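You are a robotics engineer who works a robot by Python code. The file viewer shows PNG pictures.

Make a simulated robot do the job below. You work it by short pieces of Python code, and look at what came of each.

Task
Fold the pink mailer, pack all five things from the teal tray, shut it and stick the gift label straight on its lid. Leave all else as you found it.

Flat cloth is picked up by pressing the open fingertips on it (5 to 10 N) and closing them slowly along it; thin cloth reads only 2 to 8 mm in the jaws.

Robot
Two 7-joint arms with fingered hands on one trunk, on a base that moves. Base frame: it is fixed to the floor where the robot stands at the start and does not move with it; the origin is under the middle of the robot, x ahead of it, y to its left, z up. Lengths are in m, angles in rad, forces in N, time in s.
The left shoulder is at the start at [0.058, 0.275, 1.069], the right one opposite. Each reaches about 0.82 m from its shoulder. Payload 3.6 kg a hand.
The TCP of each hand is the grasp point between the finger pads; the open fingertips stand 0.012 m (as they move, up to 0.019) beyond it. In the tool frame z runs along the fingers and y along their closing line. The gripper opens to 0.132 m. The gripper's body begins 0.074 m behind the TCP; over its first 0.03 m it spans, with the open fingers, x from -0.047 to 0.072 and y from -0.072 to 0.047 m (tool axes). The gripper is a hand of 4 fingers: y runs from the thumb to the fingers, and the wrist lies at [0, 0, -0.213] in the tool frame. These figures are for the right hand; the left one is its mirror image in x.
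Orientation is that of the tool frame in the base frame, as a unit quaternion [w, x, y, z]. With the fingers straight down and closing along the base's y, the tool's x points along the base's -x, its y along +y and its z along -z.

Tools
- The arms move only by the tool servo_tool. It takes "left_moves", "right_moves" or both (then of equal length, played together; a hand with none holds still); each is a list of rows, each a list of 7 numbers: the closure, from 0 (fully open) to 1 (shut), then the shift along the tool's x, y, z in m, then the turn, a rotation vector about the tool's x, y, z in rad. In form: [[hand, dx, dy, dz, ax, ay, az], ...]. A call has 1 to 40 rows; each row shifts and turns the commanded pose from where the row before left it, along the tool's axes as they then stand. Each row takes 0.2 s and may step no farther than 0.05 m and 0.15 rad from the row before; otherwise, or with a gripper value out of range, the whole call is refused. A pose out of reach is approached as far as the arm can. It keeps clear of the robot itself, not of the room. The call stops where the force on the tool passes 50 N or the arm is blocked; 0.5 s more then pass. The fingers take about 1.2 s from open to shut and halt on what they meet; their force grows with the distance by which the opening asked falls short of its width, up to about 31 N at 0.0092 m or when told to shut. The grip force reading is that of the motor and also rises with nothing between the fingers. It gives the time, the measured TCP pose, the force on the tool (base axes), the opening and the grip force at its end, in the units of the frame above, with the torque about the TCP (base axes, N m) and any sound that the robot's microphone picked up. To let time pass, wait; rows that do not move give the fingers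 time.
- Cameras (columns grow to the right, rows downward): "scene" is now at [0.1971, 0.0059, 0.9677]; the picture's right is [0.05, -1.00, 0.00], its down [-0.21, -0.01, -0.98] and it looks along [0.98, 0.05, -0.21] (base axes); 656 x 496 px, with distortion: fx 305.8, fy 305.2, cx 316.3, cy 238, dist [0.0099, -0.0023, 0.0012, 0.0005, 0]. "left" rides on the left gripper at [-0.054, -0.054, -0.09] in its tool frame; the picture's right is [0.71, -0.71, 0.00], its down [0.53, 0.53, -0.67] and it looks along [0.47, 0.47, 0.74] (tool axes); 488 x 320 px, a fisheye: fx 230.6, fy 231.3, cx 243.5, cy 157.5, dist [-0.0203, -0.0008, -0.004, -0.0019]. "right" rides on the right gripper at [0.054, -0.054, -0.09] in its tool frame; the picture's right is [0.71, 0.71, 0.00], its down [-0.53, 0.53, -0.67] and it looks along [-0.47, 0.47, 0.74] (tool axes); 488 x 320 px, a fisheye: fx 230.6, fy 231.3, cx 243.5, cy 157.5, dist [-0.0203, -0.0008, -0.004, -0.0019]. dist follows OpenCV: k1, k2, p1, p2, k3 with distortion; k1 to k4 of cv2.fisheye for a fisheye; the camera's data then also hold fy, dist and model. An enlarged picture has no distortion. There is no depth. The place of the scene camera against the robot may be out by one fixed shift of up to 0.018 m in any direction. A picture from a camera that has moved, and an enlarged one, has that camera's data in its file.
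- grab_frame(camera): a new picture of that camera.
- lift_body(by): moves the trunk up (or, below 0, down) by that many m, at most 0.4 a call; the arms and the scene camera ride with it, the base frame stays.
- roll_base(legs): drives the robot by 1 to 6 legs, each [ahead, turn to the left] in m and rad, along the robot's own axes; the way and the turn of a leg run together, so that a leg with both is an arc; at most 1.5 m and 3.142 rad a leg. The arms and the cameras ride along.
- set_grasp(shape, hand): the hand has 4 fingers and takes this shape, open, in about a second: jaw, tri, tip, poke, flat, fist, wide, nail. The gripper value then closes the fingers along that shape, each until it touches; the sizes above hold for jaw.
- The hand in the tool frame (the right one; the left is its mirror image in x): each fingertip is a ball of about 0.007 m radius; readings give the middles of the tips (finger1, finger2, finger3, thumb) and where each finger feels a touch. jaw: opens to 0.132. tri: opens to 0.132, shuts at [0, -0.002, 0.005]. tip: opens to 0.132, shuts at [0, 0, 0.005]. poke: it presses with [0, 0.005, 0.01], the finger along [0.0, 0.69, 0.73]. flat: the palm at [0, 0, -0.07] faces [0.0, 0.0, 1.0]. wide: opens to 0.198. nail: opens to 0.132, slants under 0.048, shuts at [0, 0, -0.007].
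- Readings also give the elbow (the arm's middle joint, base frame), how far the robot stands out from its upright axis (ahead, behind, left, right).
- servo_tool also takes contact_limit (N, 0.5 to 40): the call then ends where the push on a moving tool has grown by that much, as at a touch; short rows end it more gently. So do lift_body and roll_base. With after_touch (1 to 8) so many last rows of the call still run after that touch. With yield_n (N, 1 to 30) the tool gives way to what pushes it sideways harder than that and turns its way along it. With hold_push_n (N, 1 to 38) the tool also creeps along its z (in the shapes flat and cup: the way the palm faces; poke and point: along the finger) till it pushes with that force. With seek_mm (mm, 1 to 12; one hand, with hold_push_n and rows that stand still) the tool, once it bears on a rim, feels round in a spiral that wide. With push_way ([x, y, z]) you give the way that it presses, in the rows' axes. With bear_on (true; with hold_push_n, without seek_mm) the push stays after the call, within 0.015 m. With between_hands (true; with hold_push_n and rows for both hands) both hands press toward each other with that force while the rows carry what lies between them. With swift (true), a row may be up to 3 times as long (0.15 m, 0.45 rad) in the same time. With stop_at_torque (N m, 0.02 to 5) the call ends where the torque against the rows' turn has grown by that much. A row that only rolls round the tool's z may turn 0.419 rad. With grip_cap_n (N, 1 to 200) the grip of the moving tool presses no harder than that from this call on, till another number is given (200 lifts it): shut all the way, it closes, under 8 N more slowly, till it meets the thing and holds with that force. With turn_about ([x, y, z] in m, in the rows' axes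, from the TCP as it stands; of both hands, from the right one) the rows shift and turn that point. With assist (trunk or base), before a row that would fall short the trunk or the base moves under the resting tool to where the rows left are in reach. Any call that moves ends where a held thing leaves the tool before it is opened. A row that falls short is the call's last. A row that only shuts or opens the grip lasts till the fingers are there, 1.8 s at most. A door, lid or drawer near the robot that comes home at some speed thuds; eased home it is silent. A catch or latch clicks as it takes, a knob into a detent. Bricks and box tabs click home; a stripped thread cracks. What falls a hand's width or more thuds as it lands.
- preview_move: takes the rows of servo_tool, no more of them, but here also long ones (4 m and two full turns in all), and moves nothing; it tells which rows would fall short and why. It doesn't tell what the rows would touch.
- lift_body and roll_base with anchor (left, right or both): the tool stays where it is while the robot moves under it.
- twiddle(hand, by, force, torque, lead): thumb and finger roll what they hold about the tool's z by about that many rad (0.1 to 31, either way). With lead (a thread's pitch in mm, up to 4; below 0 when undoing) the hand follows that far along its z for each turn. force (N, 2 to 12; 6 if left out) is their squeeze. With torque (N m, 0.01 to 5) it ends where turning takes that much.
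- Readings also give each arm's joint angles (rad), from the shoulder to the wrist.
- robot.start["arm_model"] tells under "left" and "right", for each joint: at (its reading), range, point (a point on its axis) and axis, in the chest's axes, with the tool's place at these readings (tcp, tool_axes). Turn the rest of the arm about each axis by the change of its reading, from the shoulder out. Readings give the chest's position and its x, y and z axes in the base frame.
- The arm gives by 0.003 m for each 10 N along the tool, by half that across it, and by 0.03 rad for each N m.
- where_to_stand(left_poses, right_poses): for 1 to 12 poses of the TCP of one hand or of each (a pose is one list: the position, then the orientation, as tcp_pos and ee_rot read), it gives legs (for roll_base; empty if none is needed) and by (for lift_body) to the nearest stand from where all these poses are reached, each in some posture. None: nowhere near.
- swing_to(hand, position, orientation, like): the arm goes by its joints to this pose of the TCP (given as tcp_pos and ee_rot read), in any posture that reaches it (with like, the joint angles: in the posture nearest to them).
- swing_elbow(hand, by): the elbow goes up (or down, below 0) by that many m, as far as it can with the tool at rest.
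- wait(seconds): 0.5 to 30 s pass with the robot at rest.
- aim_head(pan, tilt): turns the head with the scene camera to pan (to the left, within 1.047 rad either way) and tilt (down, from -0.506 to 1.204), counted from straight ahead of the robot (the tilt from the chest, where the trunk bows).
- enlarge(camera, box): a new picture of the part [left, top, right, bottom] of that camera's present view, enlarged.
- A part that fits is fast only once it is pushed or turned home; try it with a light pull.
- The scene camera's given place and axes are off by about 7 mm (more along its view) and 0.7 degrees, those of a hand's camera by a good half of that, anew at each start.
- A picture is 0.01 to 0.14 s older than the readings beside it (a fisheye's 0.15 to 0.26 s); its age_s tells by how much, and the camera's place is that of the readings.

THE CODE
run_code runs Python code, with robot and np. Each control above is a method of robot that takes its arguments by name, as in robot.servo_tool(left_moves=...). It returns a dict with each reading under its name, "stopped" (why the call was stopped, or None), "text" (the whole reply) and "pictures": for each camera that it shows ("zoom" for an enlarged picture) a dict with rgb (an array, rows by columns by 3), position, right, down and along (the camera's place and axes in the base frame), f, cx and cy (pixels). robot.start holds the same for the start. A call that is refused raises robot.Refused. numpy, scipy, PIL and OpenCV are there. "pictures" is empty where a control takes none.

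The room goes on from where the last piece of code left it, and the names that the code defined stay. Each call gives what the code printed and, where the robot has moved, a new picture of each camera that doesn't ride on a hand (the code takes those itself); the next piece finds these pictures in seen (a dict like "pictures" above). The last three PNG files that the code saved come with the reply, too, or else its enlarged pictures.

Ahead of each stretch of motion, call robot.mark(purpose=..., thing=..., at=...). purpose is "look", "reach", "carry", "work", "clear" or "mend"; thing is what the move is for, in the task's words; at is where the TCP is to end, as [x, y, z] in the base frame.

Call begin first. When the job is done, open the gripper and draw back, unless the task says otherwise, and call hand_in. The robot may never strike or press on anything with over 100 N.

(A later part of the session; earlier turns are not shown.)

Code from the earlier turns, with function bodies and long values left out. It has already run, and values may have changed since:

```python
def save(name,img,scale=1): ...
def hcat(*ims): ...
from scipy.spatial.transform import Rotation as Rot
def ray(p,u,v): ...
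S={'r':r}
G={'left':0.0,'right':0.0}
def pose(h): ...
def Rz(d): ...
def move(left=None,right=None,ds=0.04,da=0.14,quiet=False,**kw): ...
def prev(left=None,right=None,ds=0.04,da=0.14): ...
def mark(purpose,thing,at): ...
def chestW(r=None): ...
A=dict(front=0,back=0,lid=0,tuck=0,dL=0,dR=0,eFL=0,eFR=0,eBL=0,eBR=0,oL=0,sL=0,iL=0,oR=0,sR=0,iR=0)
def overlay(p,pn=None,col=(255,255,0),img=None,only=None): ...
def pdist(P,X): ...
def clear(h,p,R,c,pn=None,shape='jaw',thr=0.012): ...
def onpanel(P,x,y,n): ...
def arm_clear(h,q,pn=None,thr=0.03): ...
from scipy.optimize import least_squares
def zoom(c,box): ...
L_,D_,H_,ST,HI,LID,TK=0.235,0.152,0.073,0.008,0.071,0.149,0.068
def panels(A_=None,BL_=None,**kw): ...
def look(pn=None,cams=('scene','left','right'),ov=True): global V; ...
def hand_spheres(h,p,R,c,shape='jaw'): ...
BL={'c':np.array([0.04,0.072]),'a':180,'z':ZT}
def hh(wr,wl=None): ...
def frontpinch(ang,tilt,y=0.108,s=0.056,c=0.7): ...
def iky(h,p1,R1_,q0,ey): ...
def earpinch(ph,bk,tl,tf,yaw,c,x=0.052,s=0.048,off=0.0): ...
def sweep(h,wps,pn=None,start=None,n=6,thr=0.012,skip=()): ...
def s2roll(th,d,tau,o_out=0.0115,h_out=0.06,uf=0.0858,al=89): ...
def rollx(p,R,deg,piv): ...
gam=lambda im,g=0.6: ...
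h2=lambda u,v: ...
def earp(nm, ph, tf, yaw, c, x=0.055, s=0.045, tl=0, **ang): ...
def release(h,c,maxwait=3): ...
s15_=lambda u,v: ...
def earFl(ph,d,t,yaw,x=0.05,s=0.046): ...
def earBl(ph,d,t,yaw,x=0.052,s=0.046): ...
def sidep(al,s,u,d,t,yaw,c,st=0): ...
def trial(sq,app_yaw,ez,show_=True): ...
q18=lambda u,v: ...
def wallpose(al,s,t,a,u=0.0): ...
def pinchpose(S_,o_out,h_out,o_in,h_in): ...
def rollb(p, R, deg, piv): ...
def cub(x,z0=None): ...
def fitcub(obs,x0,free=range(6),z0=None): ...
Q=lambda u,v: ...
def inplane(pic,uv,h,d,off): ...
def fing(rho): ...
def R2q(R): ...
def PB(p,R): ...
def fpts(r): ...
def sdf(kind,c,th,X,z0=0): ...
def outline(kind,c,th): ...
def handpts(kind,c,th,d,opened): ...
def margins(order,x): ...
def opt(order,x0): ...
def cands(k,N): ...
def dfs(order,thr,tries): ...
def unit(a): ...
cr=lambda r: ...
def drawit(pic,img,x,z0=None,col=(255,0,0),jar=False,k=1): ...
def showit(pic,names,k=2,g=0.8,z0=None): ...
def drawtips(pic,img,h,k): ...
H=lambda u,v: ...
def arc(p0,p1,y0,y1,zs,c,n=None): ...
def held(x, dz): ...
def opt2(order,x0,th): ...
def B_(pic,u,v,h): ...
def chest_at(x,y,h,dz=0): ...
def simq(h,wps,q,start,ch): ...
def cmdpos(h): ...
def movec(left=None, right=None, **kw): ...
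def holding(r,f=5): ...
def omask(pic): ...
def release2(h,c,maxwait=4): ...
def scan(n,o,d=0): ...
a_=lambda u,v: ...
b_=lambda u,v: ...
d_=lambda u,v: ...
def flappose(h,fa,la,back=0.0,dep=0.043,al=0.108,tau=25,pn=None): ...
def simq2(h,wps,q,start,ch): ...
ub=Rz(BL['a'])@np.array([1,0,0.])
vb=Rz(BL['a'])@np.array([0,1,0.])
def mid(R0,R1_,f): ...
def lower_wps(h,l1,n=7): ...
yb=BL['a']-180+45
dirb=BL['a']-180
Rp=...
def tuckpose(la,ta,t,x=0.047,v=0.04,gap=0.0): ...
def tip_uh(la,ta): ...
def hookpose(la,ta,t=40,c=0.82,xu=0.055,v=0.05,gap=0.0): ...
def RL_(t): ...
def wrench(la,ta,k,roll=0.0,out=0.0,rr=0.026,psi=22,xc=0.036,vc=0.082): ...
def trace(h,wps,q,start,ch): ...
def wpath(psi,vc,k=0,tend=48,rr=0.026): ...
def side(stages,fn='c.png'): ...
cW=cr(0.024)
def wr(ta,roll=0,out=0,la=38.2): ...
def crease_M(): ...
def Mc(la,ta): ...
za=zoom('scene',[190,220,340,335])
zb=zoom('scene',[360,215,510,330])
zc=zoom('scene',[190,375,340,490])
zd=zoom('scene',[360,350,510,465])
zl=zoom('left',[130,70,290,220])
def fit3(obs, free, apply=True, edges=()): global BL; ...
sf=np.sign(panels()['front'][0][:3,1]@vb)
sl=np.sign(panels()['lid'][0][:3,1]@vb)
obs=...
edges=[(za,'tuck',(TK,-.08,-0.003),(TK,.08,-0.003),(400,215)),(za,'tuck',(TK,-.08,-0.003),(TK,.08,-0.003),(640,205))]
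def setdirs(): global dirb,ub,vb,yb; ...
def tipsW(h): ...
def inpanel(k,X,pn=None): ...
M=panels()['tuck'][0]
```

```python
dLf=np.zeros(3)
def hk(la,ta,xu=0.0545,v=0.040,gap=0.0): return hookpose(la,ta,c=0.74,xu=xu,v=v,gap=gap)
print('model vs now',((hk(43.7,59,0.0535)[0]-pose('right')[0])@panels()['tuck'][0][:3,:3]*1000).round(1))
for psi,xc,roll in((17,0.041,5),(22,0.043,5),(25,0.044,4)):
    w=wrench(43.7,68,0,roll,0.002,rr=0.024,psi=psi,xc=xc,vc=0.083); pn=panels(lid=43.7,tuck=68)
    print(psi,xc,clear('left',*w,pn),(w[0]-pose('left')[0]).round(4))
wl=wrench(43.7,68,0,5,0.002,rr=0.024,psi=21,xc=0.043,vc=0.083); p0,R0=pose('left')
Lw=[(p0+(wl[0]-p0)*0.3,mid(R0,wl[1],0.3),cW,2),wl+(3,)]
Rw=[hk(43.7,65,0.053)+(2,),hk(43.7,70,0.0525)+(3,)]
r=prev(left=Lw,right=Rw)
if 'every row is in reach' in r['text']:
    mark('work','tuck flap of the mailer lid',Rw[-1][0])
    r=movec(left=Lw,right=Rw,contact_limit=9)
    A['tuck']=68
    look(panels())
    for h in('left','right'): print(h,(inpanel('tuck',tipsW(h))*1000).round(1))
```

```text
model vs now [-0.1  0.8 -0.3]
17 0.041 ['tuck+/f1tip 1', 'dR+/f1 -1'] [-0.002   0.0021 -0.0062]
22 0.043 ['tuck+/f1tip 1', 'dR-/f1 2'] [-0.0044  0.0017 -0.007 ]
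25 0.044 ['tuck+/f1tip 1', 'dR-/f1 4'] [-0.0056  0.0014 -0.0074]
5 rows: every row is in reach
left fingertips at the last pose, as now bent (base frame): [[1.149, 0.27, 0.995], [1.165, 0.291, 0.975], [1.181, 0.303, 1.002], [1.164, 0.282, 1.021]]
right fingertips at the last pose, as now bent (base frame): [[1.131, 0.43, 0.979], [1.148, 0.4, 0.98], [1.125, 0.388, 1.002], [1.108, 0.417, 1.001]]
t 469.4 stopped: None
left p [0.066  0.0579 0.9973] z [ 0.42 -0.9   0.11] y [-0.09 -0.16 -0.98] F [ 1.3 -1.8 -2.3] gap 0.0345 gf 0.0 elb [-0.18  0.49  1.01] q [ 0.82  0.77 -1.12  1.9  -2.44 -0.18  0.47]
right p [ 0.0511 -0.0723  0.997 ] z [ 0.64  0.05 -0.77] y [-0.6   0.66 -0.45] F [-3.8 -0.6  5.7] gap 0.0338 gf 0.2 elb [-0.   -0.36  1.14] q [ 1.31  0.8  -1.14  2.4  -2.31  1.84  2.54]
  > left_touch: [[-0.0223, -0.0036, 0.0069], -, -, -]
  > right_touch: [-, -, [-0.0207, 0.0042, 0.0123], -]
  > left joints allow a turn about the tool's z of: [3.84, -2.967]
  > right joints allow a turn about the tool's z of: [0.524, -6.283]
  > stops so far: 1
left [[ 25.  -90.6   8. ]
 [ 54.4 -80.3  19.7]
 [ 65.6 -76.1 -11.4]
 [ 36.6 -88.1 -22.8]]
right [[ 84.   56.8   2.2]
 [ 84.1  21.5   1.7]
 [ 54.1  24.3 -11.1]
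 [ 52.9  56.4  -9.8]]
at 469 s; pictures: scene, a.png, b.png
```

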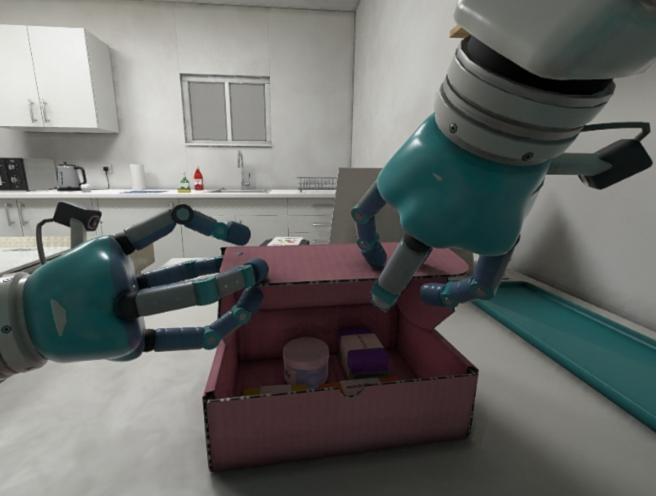

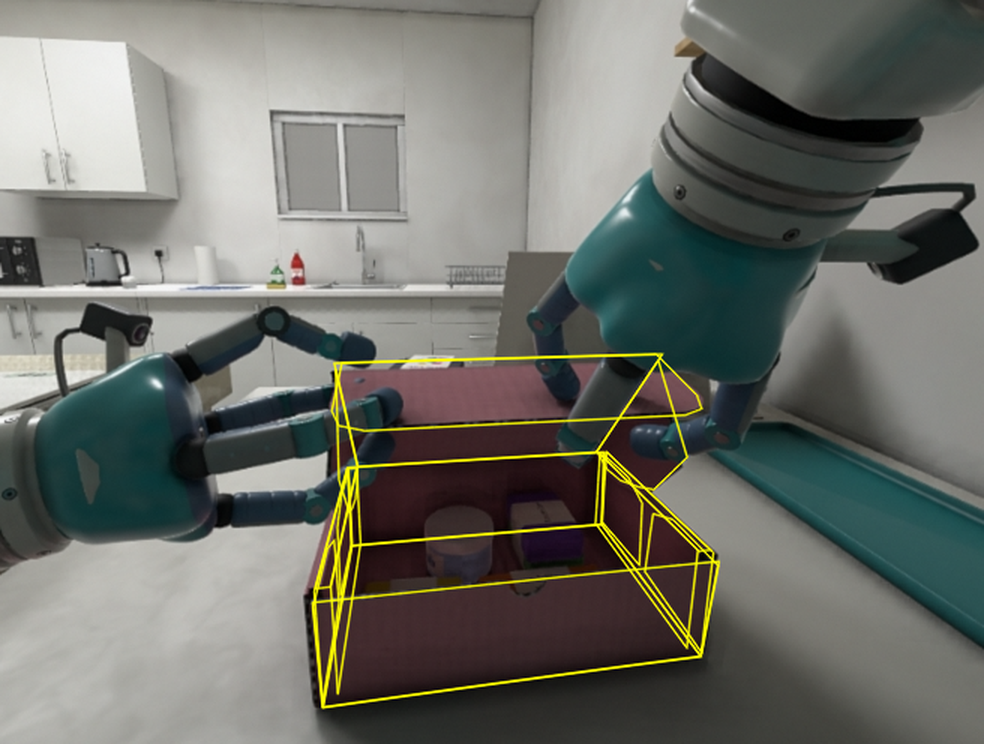

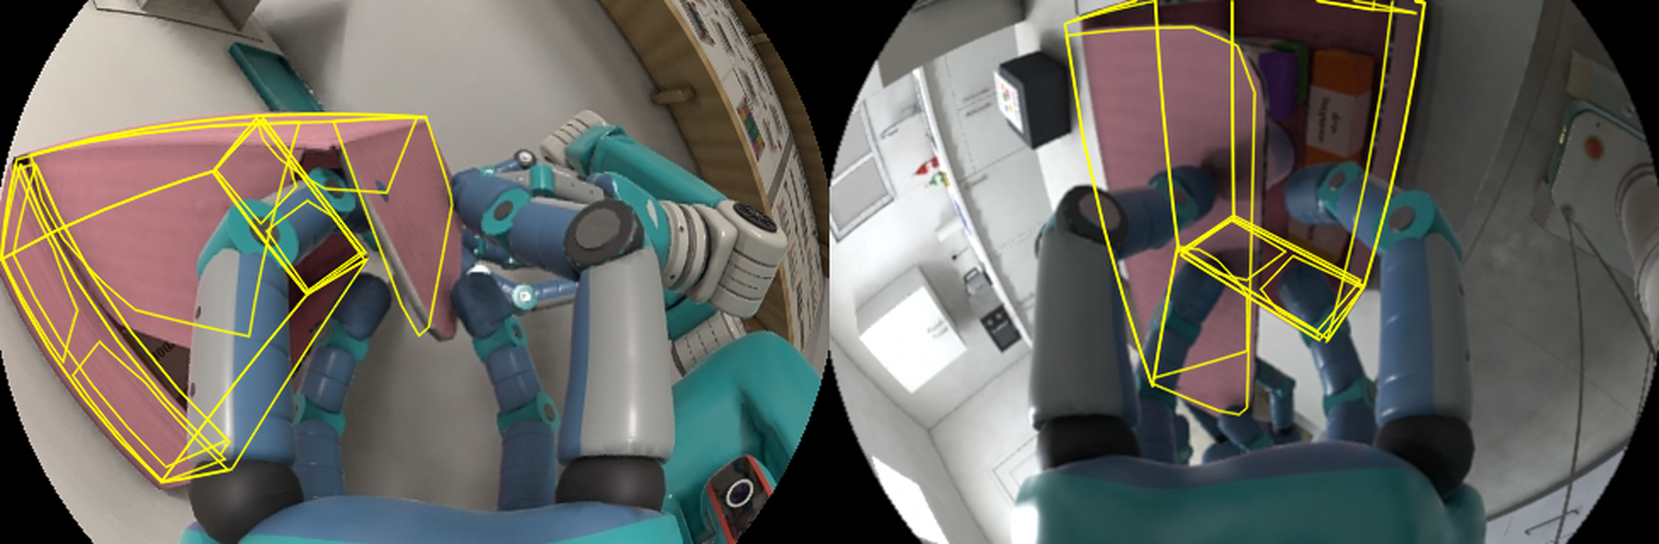

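```python
def Z4():
    global za,zb,zc,zd,zl
    za=zoom('scene',[190,225,340,340]); zb=zoom('scene',[360,220,510,335]); zc=zoom('scene',[190,375,340,490]); zd=zoom('scene',[360,350,510,465])
    save('b.png',np.vstack([hcat(gam(za['rgb']),gam(zb['rgb'])),hcat(gam(zc['rgb']),gam(zd['rgb']))]),1)
Z4(); zl=zoom('left',[130,70,290,220]); save('c.png',gam(zl['rgb']),2)
```

```text
at 469 s; pictures: b.png, c.png
```

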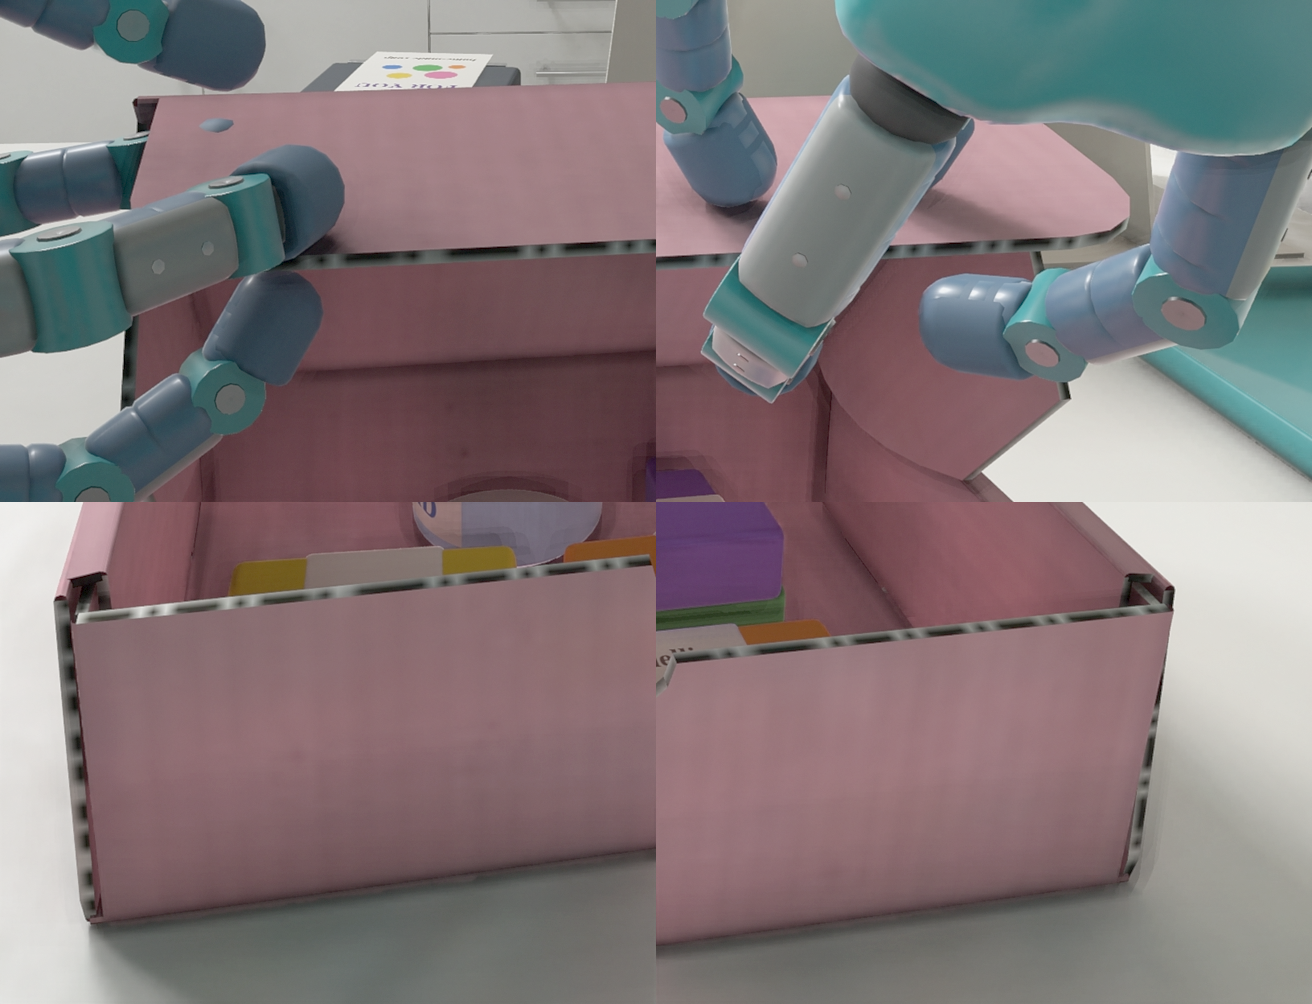

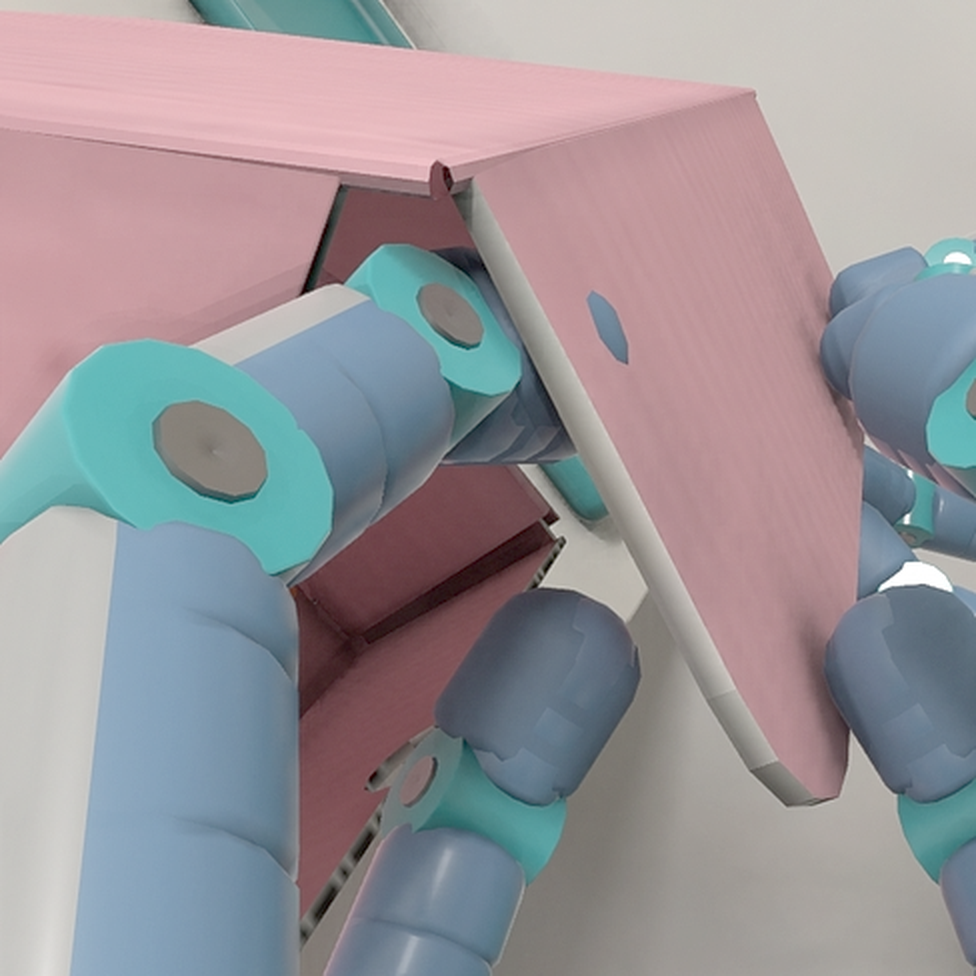

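```python
def FW(tl,tr,bl,br): return [(zc,'front',(H_,-sf*L_/2,-0.003),(tl[0],tl[1]-502)),(zd,'front',(H_,sf*L_/2,-0.003),(tr[0]-656,tr[1]-502)),(zc,'front',(0,-sf*L_/2,-0.003),(bl[0],bl[1]-502)),(zd,'front',(0,sf*L_/2,-0.003),(br[0]-656,br[1]-502))]
TE=lambda cam,uv:(cam,'tuck',(TK,-.08,-0.003),(TK,.08,-0.003),uv)
obs=FW((77,624),(1171,611),(99,919),(1123,880))+[(za,'lid',(LID,-sl*0.1095,-0.002),(137,101)),(zl,'lid',(LID,-sl*0.1095,-0.002),(220,87)),(zl,'lid',(LID,sl*0.1095,-0.003),(377,46)),(zl,'tuck',(0.05,-sl*0.105,-0.003),(366,345))]
fit3(obs,['cx','cy','a','lid','tuck'],True,[TE(za,(400,253)),TE(za,(640,241)),TE(zb,(400,235))]); setdirs()
for h in('left','right'): print(h,(inpanel('tuck',tipsW(h))*1000).round(1))
print(clear('left',*pose('left'),G['left']))
def carry_pt(X,la,ta):
    M0=panels()['tuck'][0]; M1=panels(lid=la,tuck=ta)['tuck'][0]; return (M1@np.linalg.inv(M0)@np.r_[X,1])[:3]
def lprop(la,ta,fr,dx=0.0,dn=0.0):
    p0,R0=pose('left'); t0=tipsW('left')[0]; M1=panels(lid=la,tuck=ta)['tuck'][0]
    t1=carry_pt(t0,la,ta)+M1[:3,0]*dx+M1[:3,2]*dn
    Q_=Rot.from_rotvec(vb*np.radians(fr*(la+ta-A['lid']-A['tuck']))).as_matrix()
    return t1+Q_@(p0-t0),Q_@R0,cW
for ta in(72,80,86):
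    for fr in(0.3,0.6):
        w=lprop(A['lid'],ta,fr,0.002); pn=panels(tuck=ta); X,rad,N=hand_spheres('left',*w)
        print(ta,fr,clear('left',*w,pn),(inpanel('tuck',X[[9,19,29,39]],pn)*1000).round(0)[:3].tolist())
```

```text
{'cx': 134.4, 'cy': -26.0, 'a': 184.3, 'lid': 47.1, 'tuck': 57.9} res mm [0.5 1.2 1.8 1.5 1.1 3.4 3.  3.5 0.6 0.5 0.3]
left [[ 18.4 -90.3   5.9]
 [ 46.1 -79.8  21. ]
 [ 60.9 -75.6  -8.5]
 [ 33.5 -87.7 -23.2]]
right [[77.2 57.3  7.2]
 [77.4 22.   6.7]
 [49.2 24.7 -9.5]
 [47.7 56.9 -8.4]]
['lid+/f1 10', 'tuck+/f1tip -1', 'dR-/f1 3']
72 0.3 ['tuck+/f1tip -1', 'dR-/f1 -0'] [[20.0, -92.0, 6.0], [50.0, -81.0, 16.0], [59.0, -76.0, -16.0]]
72 0.6 ['lid+/f1 12', 'tuck+/f1tip -1', 'dR-/f1 -0'] [[20.0, -92.0, 6.0], [49.0, -81.0, 19.0], [61.0, -76.0, -13.0]]
80 0.3 ['lid+/f1 12', 'tuck+/f1tip -1', 'dR-/f1 -3'] [[20.0, -92.0, 7.0], [51.0, -81.0, 13.0], [57.0, -76.0, -20.0]]
80 0.6 ['lid+/f1 11', 'tuck+/f1tip -1', 'dR-/f1 -3'] [[20.0, -92.0, 6.0], [50.0, -81.0, 17.0], [60.0, -76.0, -15.0]]
86 0.3 ['lid+/f1 11', 'tuck+/f1tip -1', 'dR-/f1 -5'] [[20.0, -92.0, 7.0], [52.0, -81.0, 11.0], [55.0, -76.0, -22.0]]
86 0.6 ['lid+/f1 11', 'tuck+/f1tip -1', 'dR-/f1 -5'] [[20.0, -92.0, 6.0], [51.0, -81.0, 16.0], [59.0, -76.0, -17.0]]
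at 469 s; pictures: none, as the robot has not moved
```

```python
def rhook(la,ta,x,t,n=-0.0095,v=None):
    # pose that puts the right finger3 tip (as now bent) at (x,v,n) of the tuck
    tip=np.array(S['r']['right_fingertips'][2]); P=panels(lid=la,tuck=ta)['tuck']; s=np.sign(P[0][:3,1]@vb)
    if v is None: v=inpanel('tuck',tipsW('right'))[2,1]
    R=Rp(t); return onpanel(P,x,v*s,n)-R@tip,R,0.74
def rt_tips(w,la,ta): return (inpanel('tuck',np.array(S['r']['right_fingertips'])@w[1].T+w[0],panels(lid=la,tuck=ta))*1000).round(1)
print('tilt now',np.degrees(np.arccos(-pose('right')[1][2,2])))
Rw=[rhook(46.8,63.5,0.0465,37.5)+(3,),rhook(46.5,69,0.044,35.5)+(3,)]
print(rt_tips(Rw[-1],46.5,69))
Lw=[lprop(46.8,63.5,0.4,0.001,0.0003)+(3,),lprop(46.5,69,0.4,0.0026,0.0006)+(3,)]
print(clear('left',*Lw[-1][:3],panels(lid=46.5,tuck=69)),hh(Rw[-1][:3],Lw[-1][:3]))
r=prev(left=Lw,right=Rw)
if 'every row is in reach' in r['text']:
    mark('work','tuck flap of the mailer lid',Rw[-1][0])
    r=move(left=Lw,right=Rw,contact_limit=7)
    A['lid']=46.5;A['tuck']=69
    look(panels()); Z4(); zl=zoom('left',[130,70,290,220]); zr=zoom('right',[160,60,340,240]); save('c.png',hcat(gam(zl['rgb']),gam(zr['rgb'])),1.6)
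```

```text
tilt now 39.851894732448024
[[75.7 57.1 -0.7]
 [75.4 21.8 -1.1]
 [44.  24.7 -9.5]
 [43.2 56.9 -8.2]]
['tuck+/f1tip -0', 'dR-/f1 1'] Rf3/Lf3tip 78
6 rows: every row is in reach
left fingertips at the last pose, as now bent (base frame): [[1.147, 0.27, 0.991], [1.162, 0.289, 0.969], [1.18, 0.303, 0.995], [1.164, 0.282, 1.016]]
right fingertips at the last pose, as now bent (base frame): [[1.126, 0.426, 0.974], [1.142, 0.396, 0.975], [1.118, 0.385, 0.995], [1.102, 0.413, 0.994]]
t 471.1 stopped: None
left p [0.0684 0.0589 0.9917] z [ 0.41 -0.9   0.13] y [-0.02 -0.15 -0.99] F [ 2.1  0.8 -4.7] gap 0.0349 gf 0.0 elb [-0.18  0.49  1.01] q [ 0.82  0.76 -1.14  1.86 -2.47 -0.23  0.44]
right p [ 0.055  -0.0712  0.9917] z [ 0.58  0.05 -0.81] y [-0.62  0.66 -0.41] F [-5.1 -1.2  6.9] gap 0.0338 gf 0.0 elb [-0.   -0.36  1.14] q [ 1.3   0.8  -1.11  2.34 -2.24  1.82  2.51]
  > left_touch: [[-0.0238, -0.0043, 0.0068], -, -, -]
  > right_touch: [-, -, [-0.0234, 0.0044, 0.0126], [0.0037, -0.0265, 0.0132]]
  > left joints allow a turn about the tool's z of: [3.665, -2.967]
  > right joints allow a turn about the tool's z of: [0.698, -6.283]
  > stops so far: 1
at 471 s; pictures: scene, a.png, b.png, c.png
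```

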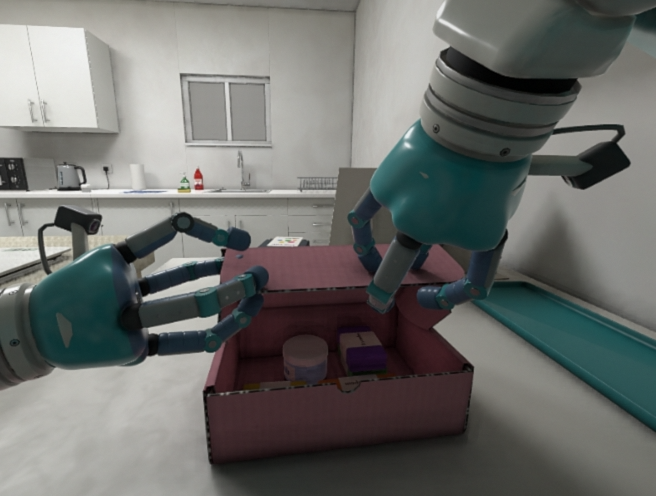

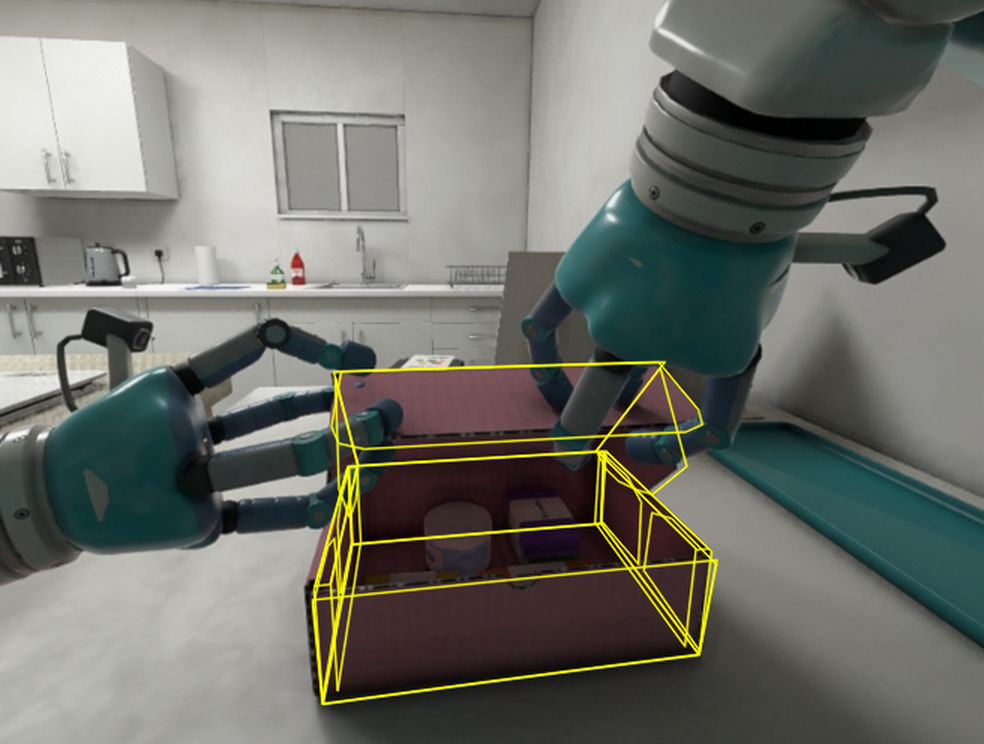

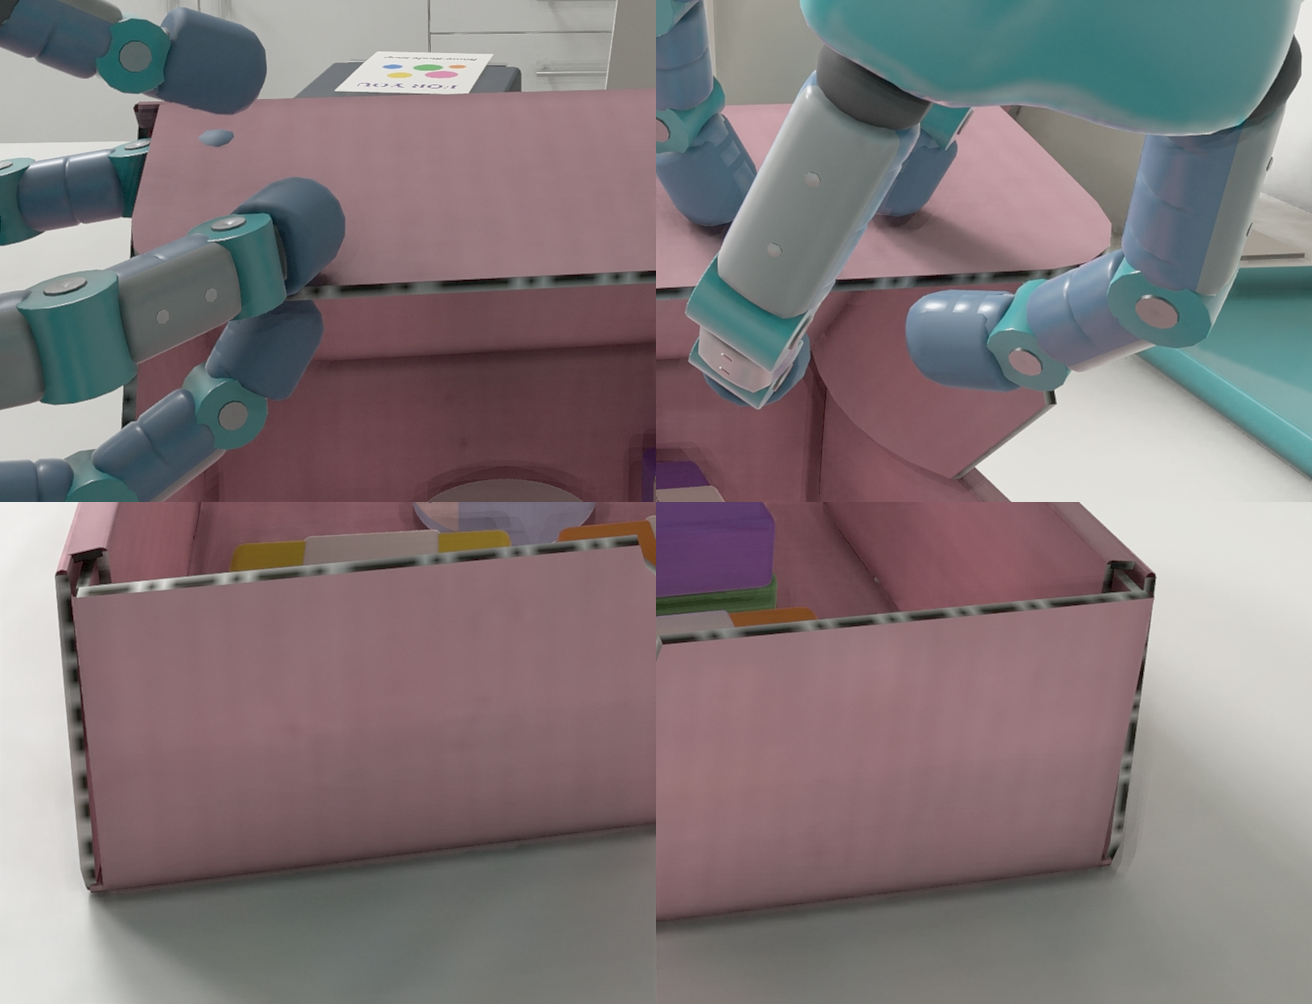

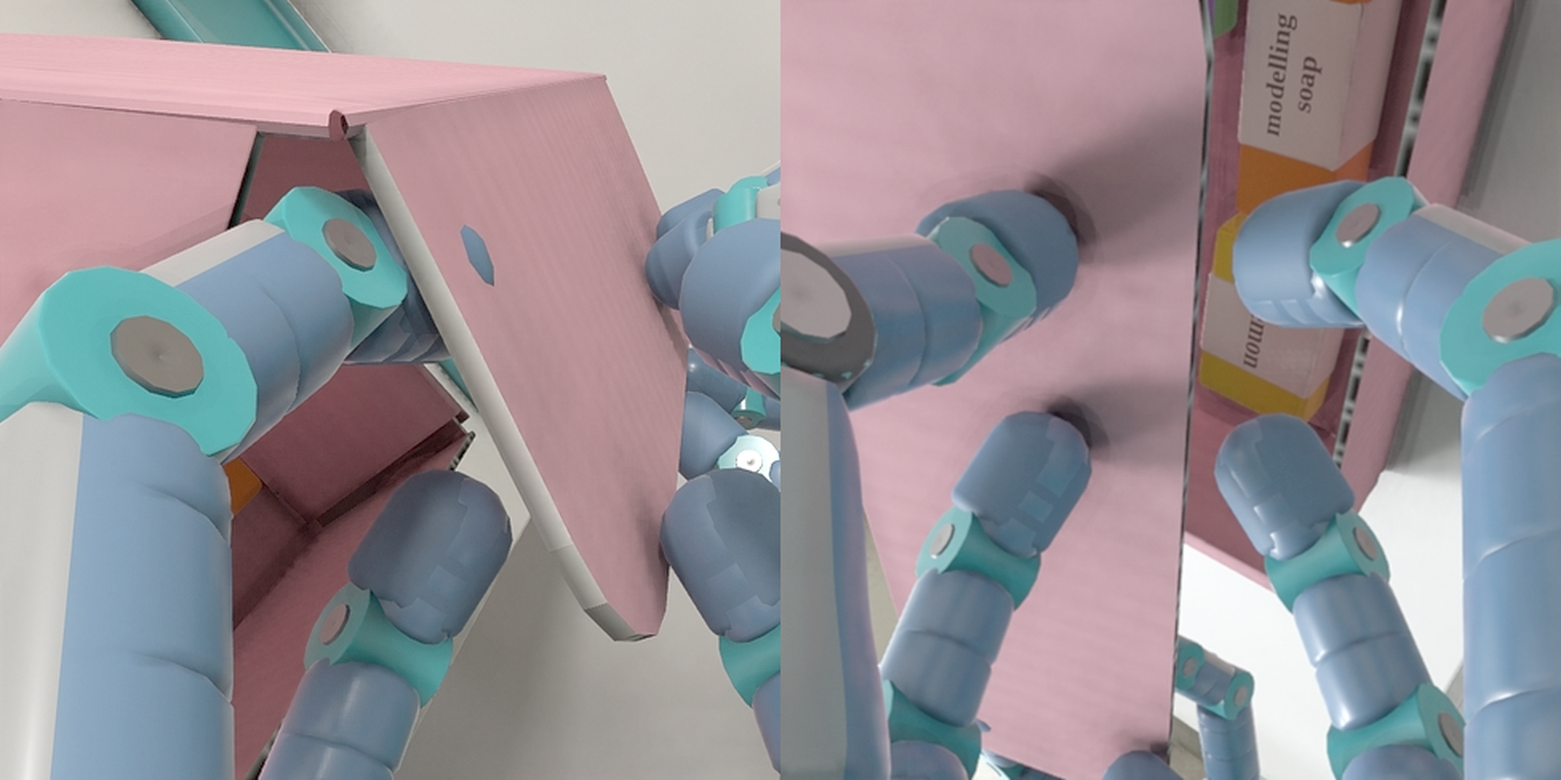

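```python
obs=FW((77,597),(1151,597),(99,887),(1107,861))+[(za,'lid',(LID,-sl*0.1095,-0.002),(138,106)),(zl,'lid',(LID,-sl*0.1095,-0.002),(338/1.6,122/1.6)),(zl,'lid',(LID,sl*0.1095,-0.003),(604/1.6,76/1.6)),(zl,'tuck',(0.05,-sl*0.105,-0.003),(570/1.6,547/1.6))]
ed=[TE(za,(400,284)),TE(za,(640,272)),TE(zb,(350,275))]
fit3(obs,['cx','cy','a','lid','tuck','cz'],False,ed)
fit3(obs,['cx','cy','a','lid','tuck'],True,ed); setdirs()
for h in('left','right'): print(h,(inpanel('tuck',tipsW(h))*1000).round(1))
print(clear('left',*pose('left'),G['left']))
```

```text
{'cx': 140.2, 'cy': -24.9, 'a': 183.7, 'lid': 49.2, 'tuck': 60.3, 'cz': 824.1} res mm [1.4 1.5 1.1 1.3 0.3 1.4 0.9 4.3 0.1 0.3 0.2]
{'cx': 140.6, 'cy': -25.0, 'a': 183.7, 'lid': 48.8, 'tuck': 60.5} res mm [0.7 1.  1.5 2.  0.5 2.6 1.9 3.2 0.  0.2 0.2]
left [[ 18.6 -91.5   5.6]
 [ 48.3 -79.4  20. ]
 [ 62.8 -74.9  -9.7]
 [ 35.3 -87.2 -24.2]]
right [[77.7 58.1  3. ]
 [77.7 22.8  2.4]
 [47.4 23.5 -9.1]
 [46.2 57.7 -8.1]]
['lid+/f1 12', 'tuck+/f1tip -2', 'dR+/f1 5']
at 471 s; pictures: none, as the robot has not moved
```

```python
def lwr(la,ta,dx=0.0,extra=6.5,yaw=0.0,n1=0.005):
    p0,R0=pose('left'); t0=tipsW('left')[0]; Y=inpanel('tuck',t0)[0]; P=panels(lid=la,tuck=ta)['tuck']; s=np.sign(P[0][:3,1]@vb)
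    t1=onpanel(P,Y[0]+dx,Y[1]*s,n1)
    Q_=Rot.from_rotvec(P[0][:3,2]*np.radians(yaw)).as_matrix()@Rot.from_rotvec(vb*np.radians(la+ta-A['lid']-A['tuck']+extra)).as_matrix()
    return t1+Q_@(p0-t0),Q_@R0,cW
def lt_tips(w,la,ta): return (inpanel('tuck',np.array(S['r']['left_fingertips'])@w[1].T+w[0],panels(lid=la,tuck=ta))*1000).round(0)
def fclear(w,pn,k='dR',h='left'):
    X,rad,N=hand_spheres(h,*w[:3]); d=pdist(pn[k],X)[0]-rad; return {f:round(1000*min(x for x,n in zip(d,N) if n.startswith(f))) for f in('f1','f2','f3','th')}
A['dR']=88
ql=np.array(S['r']['left_joint angles']); ch=chestW()
for ta in(70,76,82):
    for yaw in(0,8,-8):
        w=lwr(48.8,ta,0.002,4,yaw); pn=panels(tuck=ta)
        print(ta,yaw,fclear(w,pn),lt_tips(w,48.8,ta)[:3].tolist(),'wrist',(w[0]-0.213*w[1][:,2]).round(2),simq2('left',[w],ql,pose('left'),ch)[1][:44])
```

```text
70 0 {'f1': 3, 'f2': 9, 'f3': 56, 'th': 47} [[21.0, -92.0, 5.0], [49.0, -79.0, 21.0], [66.0, -75.0, -7.0]] wrist [-0.01  0.25  0.94] y 0.48..0.48 z 1.00..1.00 err 0.000 margin 0
70 8 {'f1': 1, 'f2': 5, 'f3': 54, 'th': 46} [[21.0, -92.0, 5.0], [51.0, -84.0, 21.0], [68.0, -81.0, -7.0]] wrist [0.02 0.27 0.95] y 0.48..0.49 z 1.03..1.04 err 0.000 margin 0
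70 -8 {'f1': 5, 'f2': 13, 'f3': 59, 'th': 47} [[21.0, -92.0, 5.0], [47.0, -76.0, 21.0], [63.0, -69.0, -7.0]] wrist [-0.03  0.23  0.93] y 0.46..0.48 z 0.95..0.97 err 0.000 margin 0
76 0 {'f1': 1, 'f2': 3, 'f3': 52, 'th': 45} [[21.0, -92.0, 5.0], [49.0, -79.0, 21.0], [66.0, -75.0, -7.0]] wrist [-0.    0.25  0.93] y 0.47..0.48 z 0.99..1.00 err 0.000 margin 0
76 8 {'f1': 0, 'f2': -2, 'f3': 50, 'th': 44} [[21.0, -92.0, 5.0], [51.0, -84.0, 21.0], [68.0, -81.0, -7.0]] wrist [0.02 0.27 0.94] y 0.48..0.49 z 1.02..1.03 err 0.000 margin 0
76 -8 {'f1': 2, 'f2': 8, 'f3': 55, 'th': 46} [[21.0, -92.0, 5.0], [47.0, -76.0, 21.0], [63.0, -69.0, -7.0]] wrist [-0.02  0.23  0.91] y 0.46..0.48 z 0.95..0.98 err 0.000 margin 0
82 0 {'f1': -1, 'f2': 0, 'f3': 48, 'th': 43} [[21.0, -92.0, 5.0], [49.0, -79.0, 21.0], [66.0, -75.0, -7.0]] wrist [0.01 0.25 0.92] y 0.47..0.48 z 0.99..1.00 err 0.000 margin 0
82 8 {'f1': -2, 'f2': -5, 'f3': 44, 'th': 42} [[21.0, -92.0, 5.0], [51.0, -84.0, 21.0], [68.0, -81.0, -7.0]] wrist [0.03 0.27 0.94] y 0.47..0.49 z 1.02..1.03 err 0.000 margin 0
82 -8 {'f1': 0, 'f2': 6, 'f3': 51, 'th': 44} [[21.0, -92.0, 5.0], [47.0, -76.0, 21.0], [63.0, -69.0, -7.0]] wrist [-0.01  0.24  0.9 ] y 0.45..0.48 z 0.95..0.99 err 0.000 margin 0
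at 471 s; pictures: none, as the robot has not moved
```

```python
Lw=[lwr(48.8,62,0.0,4,-1)+(2,),lwr(48.8,70,0.0005,4.5,-3)+(3,),lwr(48.8,78,0.0015,4.5,-5)+(3,)]
Rw=[rhook(48.8,61.5,0.0475,35.5,n=-0.0100)+(2,),rhook(48.8,69,0.048,38,n=-0.0105)+(3,),rhook(48.8,77,0.0485,41,n=-0.0105)+(3,)]
print(rt_tips(Rw[-1],48.8,78),lt_tips(Lw[-1],48.8,78),fclear(Lw[-1],panels(tuck=78)))
q,t=simq2('left',Lw,ql,pose('left'),ch); print(t,arm_clear('left',q))
r=prev(left=Lw,right=Rw)
if 'every row is in reach' in r['text']:
    mark('work','tuck flap of the mailer lid',Lw[-1][0])
    r=movec(left=Lw,right=Rw,contact_limit=9)
    A['tuck']=77
    look(panels()); Z4(); zl=zoom('left',[130,70,290,220]); zr=zoom('right',[160,60,340,240]); save('c.png',hcat(gam(zl['rgb']),gam(zr['rgb'])),1.6)
    print(r['left_torque'])
```

```text
[[ 80.7  57.9  -6.3]
 [ 80.4  22.6  -6.6]
 [ 48.3  23.5 -11.3]
 [ 47.6  57.7 -10.4]] [[ 20. -92.   5.]
 [ 47. -77.  22.]
 [ 64. -71.  -7.]
 [ 39. -86. -23.]] {'f1': 1, 'f2': 5, 'f3': 52, 'th': 45}
y 0.46..0.49 z 0.96..1.00 err 0.000 margin 0.20(j5) |j6|min 0.25 end [ 0.7   0.63 -1.08  1.7  -2.66 -0.44  0.16] []
8 rows: every row is in reach
left fingertips at the last pose, as now bent (base frame): [[1.143, 0.267, 0.987], [1.149, 0.285, 0.958], [1.173, 0.304, 0.974], [1.168, 0.286, 1.001]]
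right fingertips at the last pose, as now bent (base frame): [[1.123, 0.424, 0.96], [1.139, 0.394, 0.96], [1.116, 0.382, 0.982], [1.1, 0.413, 0.982]]
t 473.2 stopped: None
left p [0.0723 0.0572 0.9753] z [ 0.4  -0.87  0.28] y [ 0.35 -0.14 -0.93] F [-0.5 -1.1 -3.4] gap 0.0343 gf 0.1 elb [-0.18  0.47  0.98] q [ 0.78  0.68 -1.19  1.72 -2.44 -0.47 -0.  ]
right p [ 0.0564 -0.0709  0.9775] z [ 0.65  0.03 -0.76] y [-0.58  0.67 -0.47] F [-2.5  0.8  1.6] gap 0.0334 gf 0.1 elb [-0.   -0.36  1.12] q [ 1.28  0.78 -1.19  2.37 -2.38  1.84  2.55]
  > left_touch: [[-0.0228, -0.0038, 0.0118], -, [0.0219, 0.0038, 0.0045], -]
  > right_touch: [-, -, [-0.0238, 0.0038, 0.0141], -]
  > left joints allow a turn about the tool's z of: [3.316, -3.316]
  > right joints allow a turn about the tool's z of: [0.698, -6.283]
  > stops so far: 1
[-0.09, -0.78, 0.0]
at 473 s; pictures: scene, a.png, b.png, c.png
```

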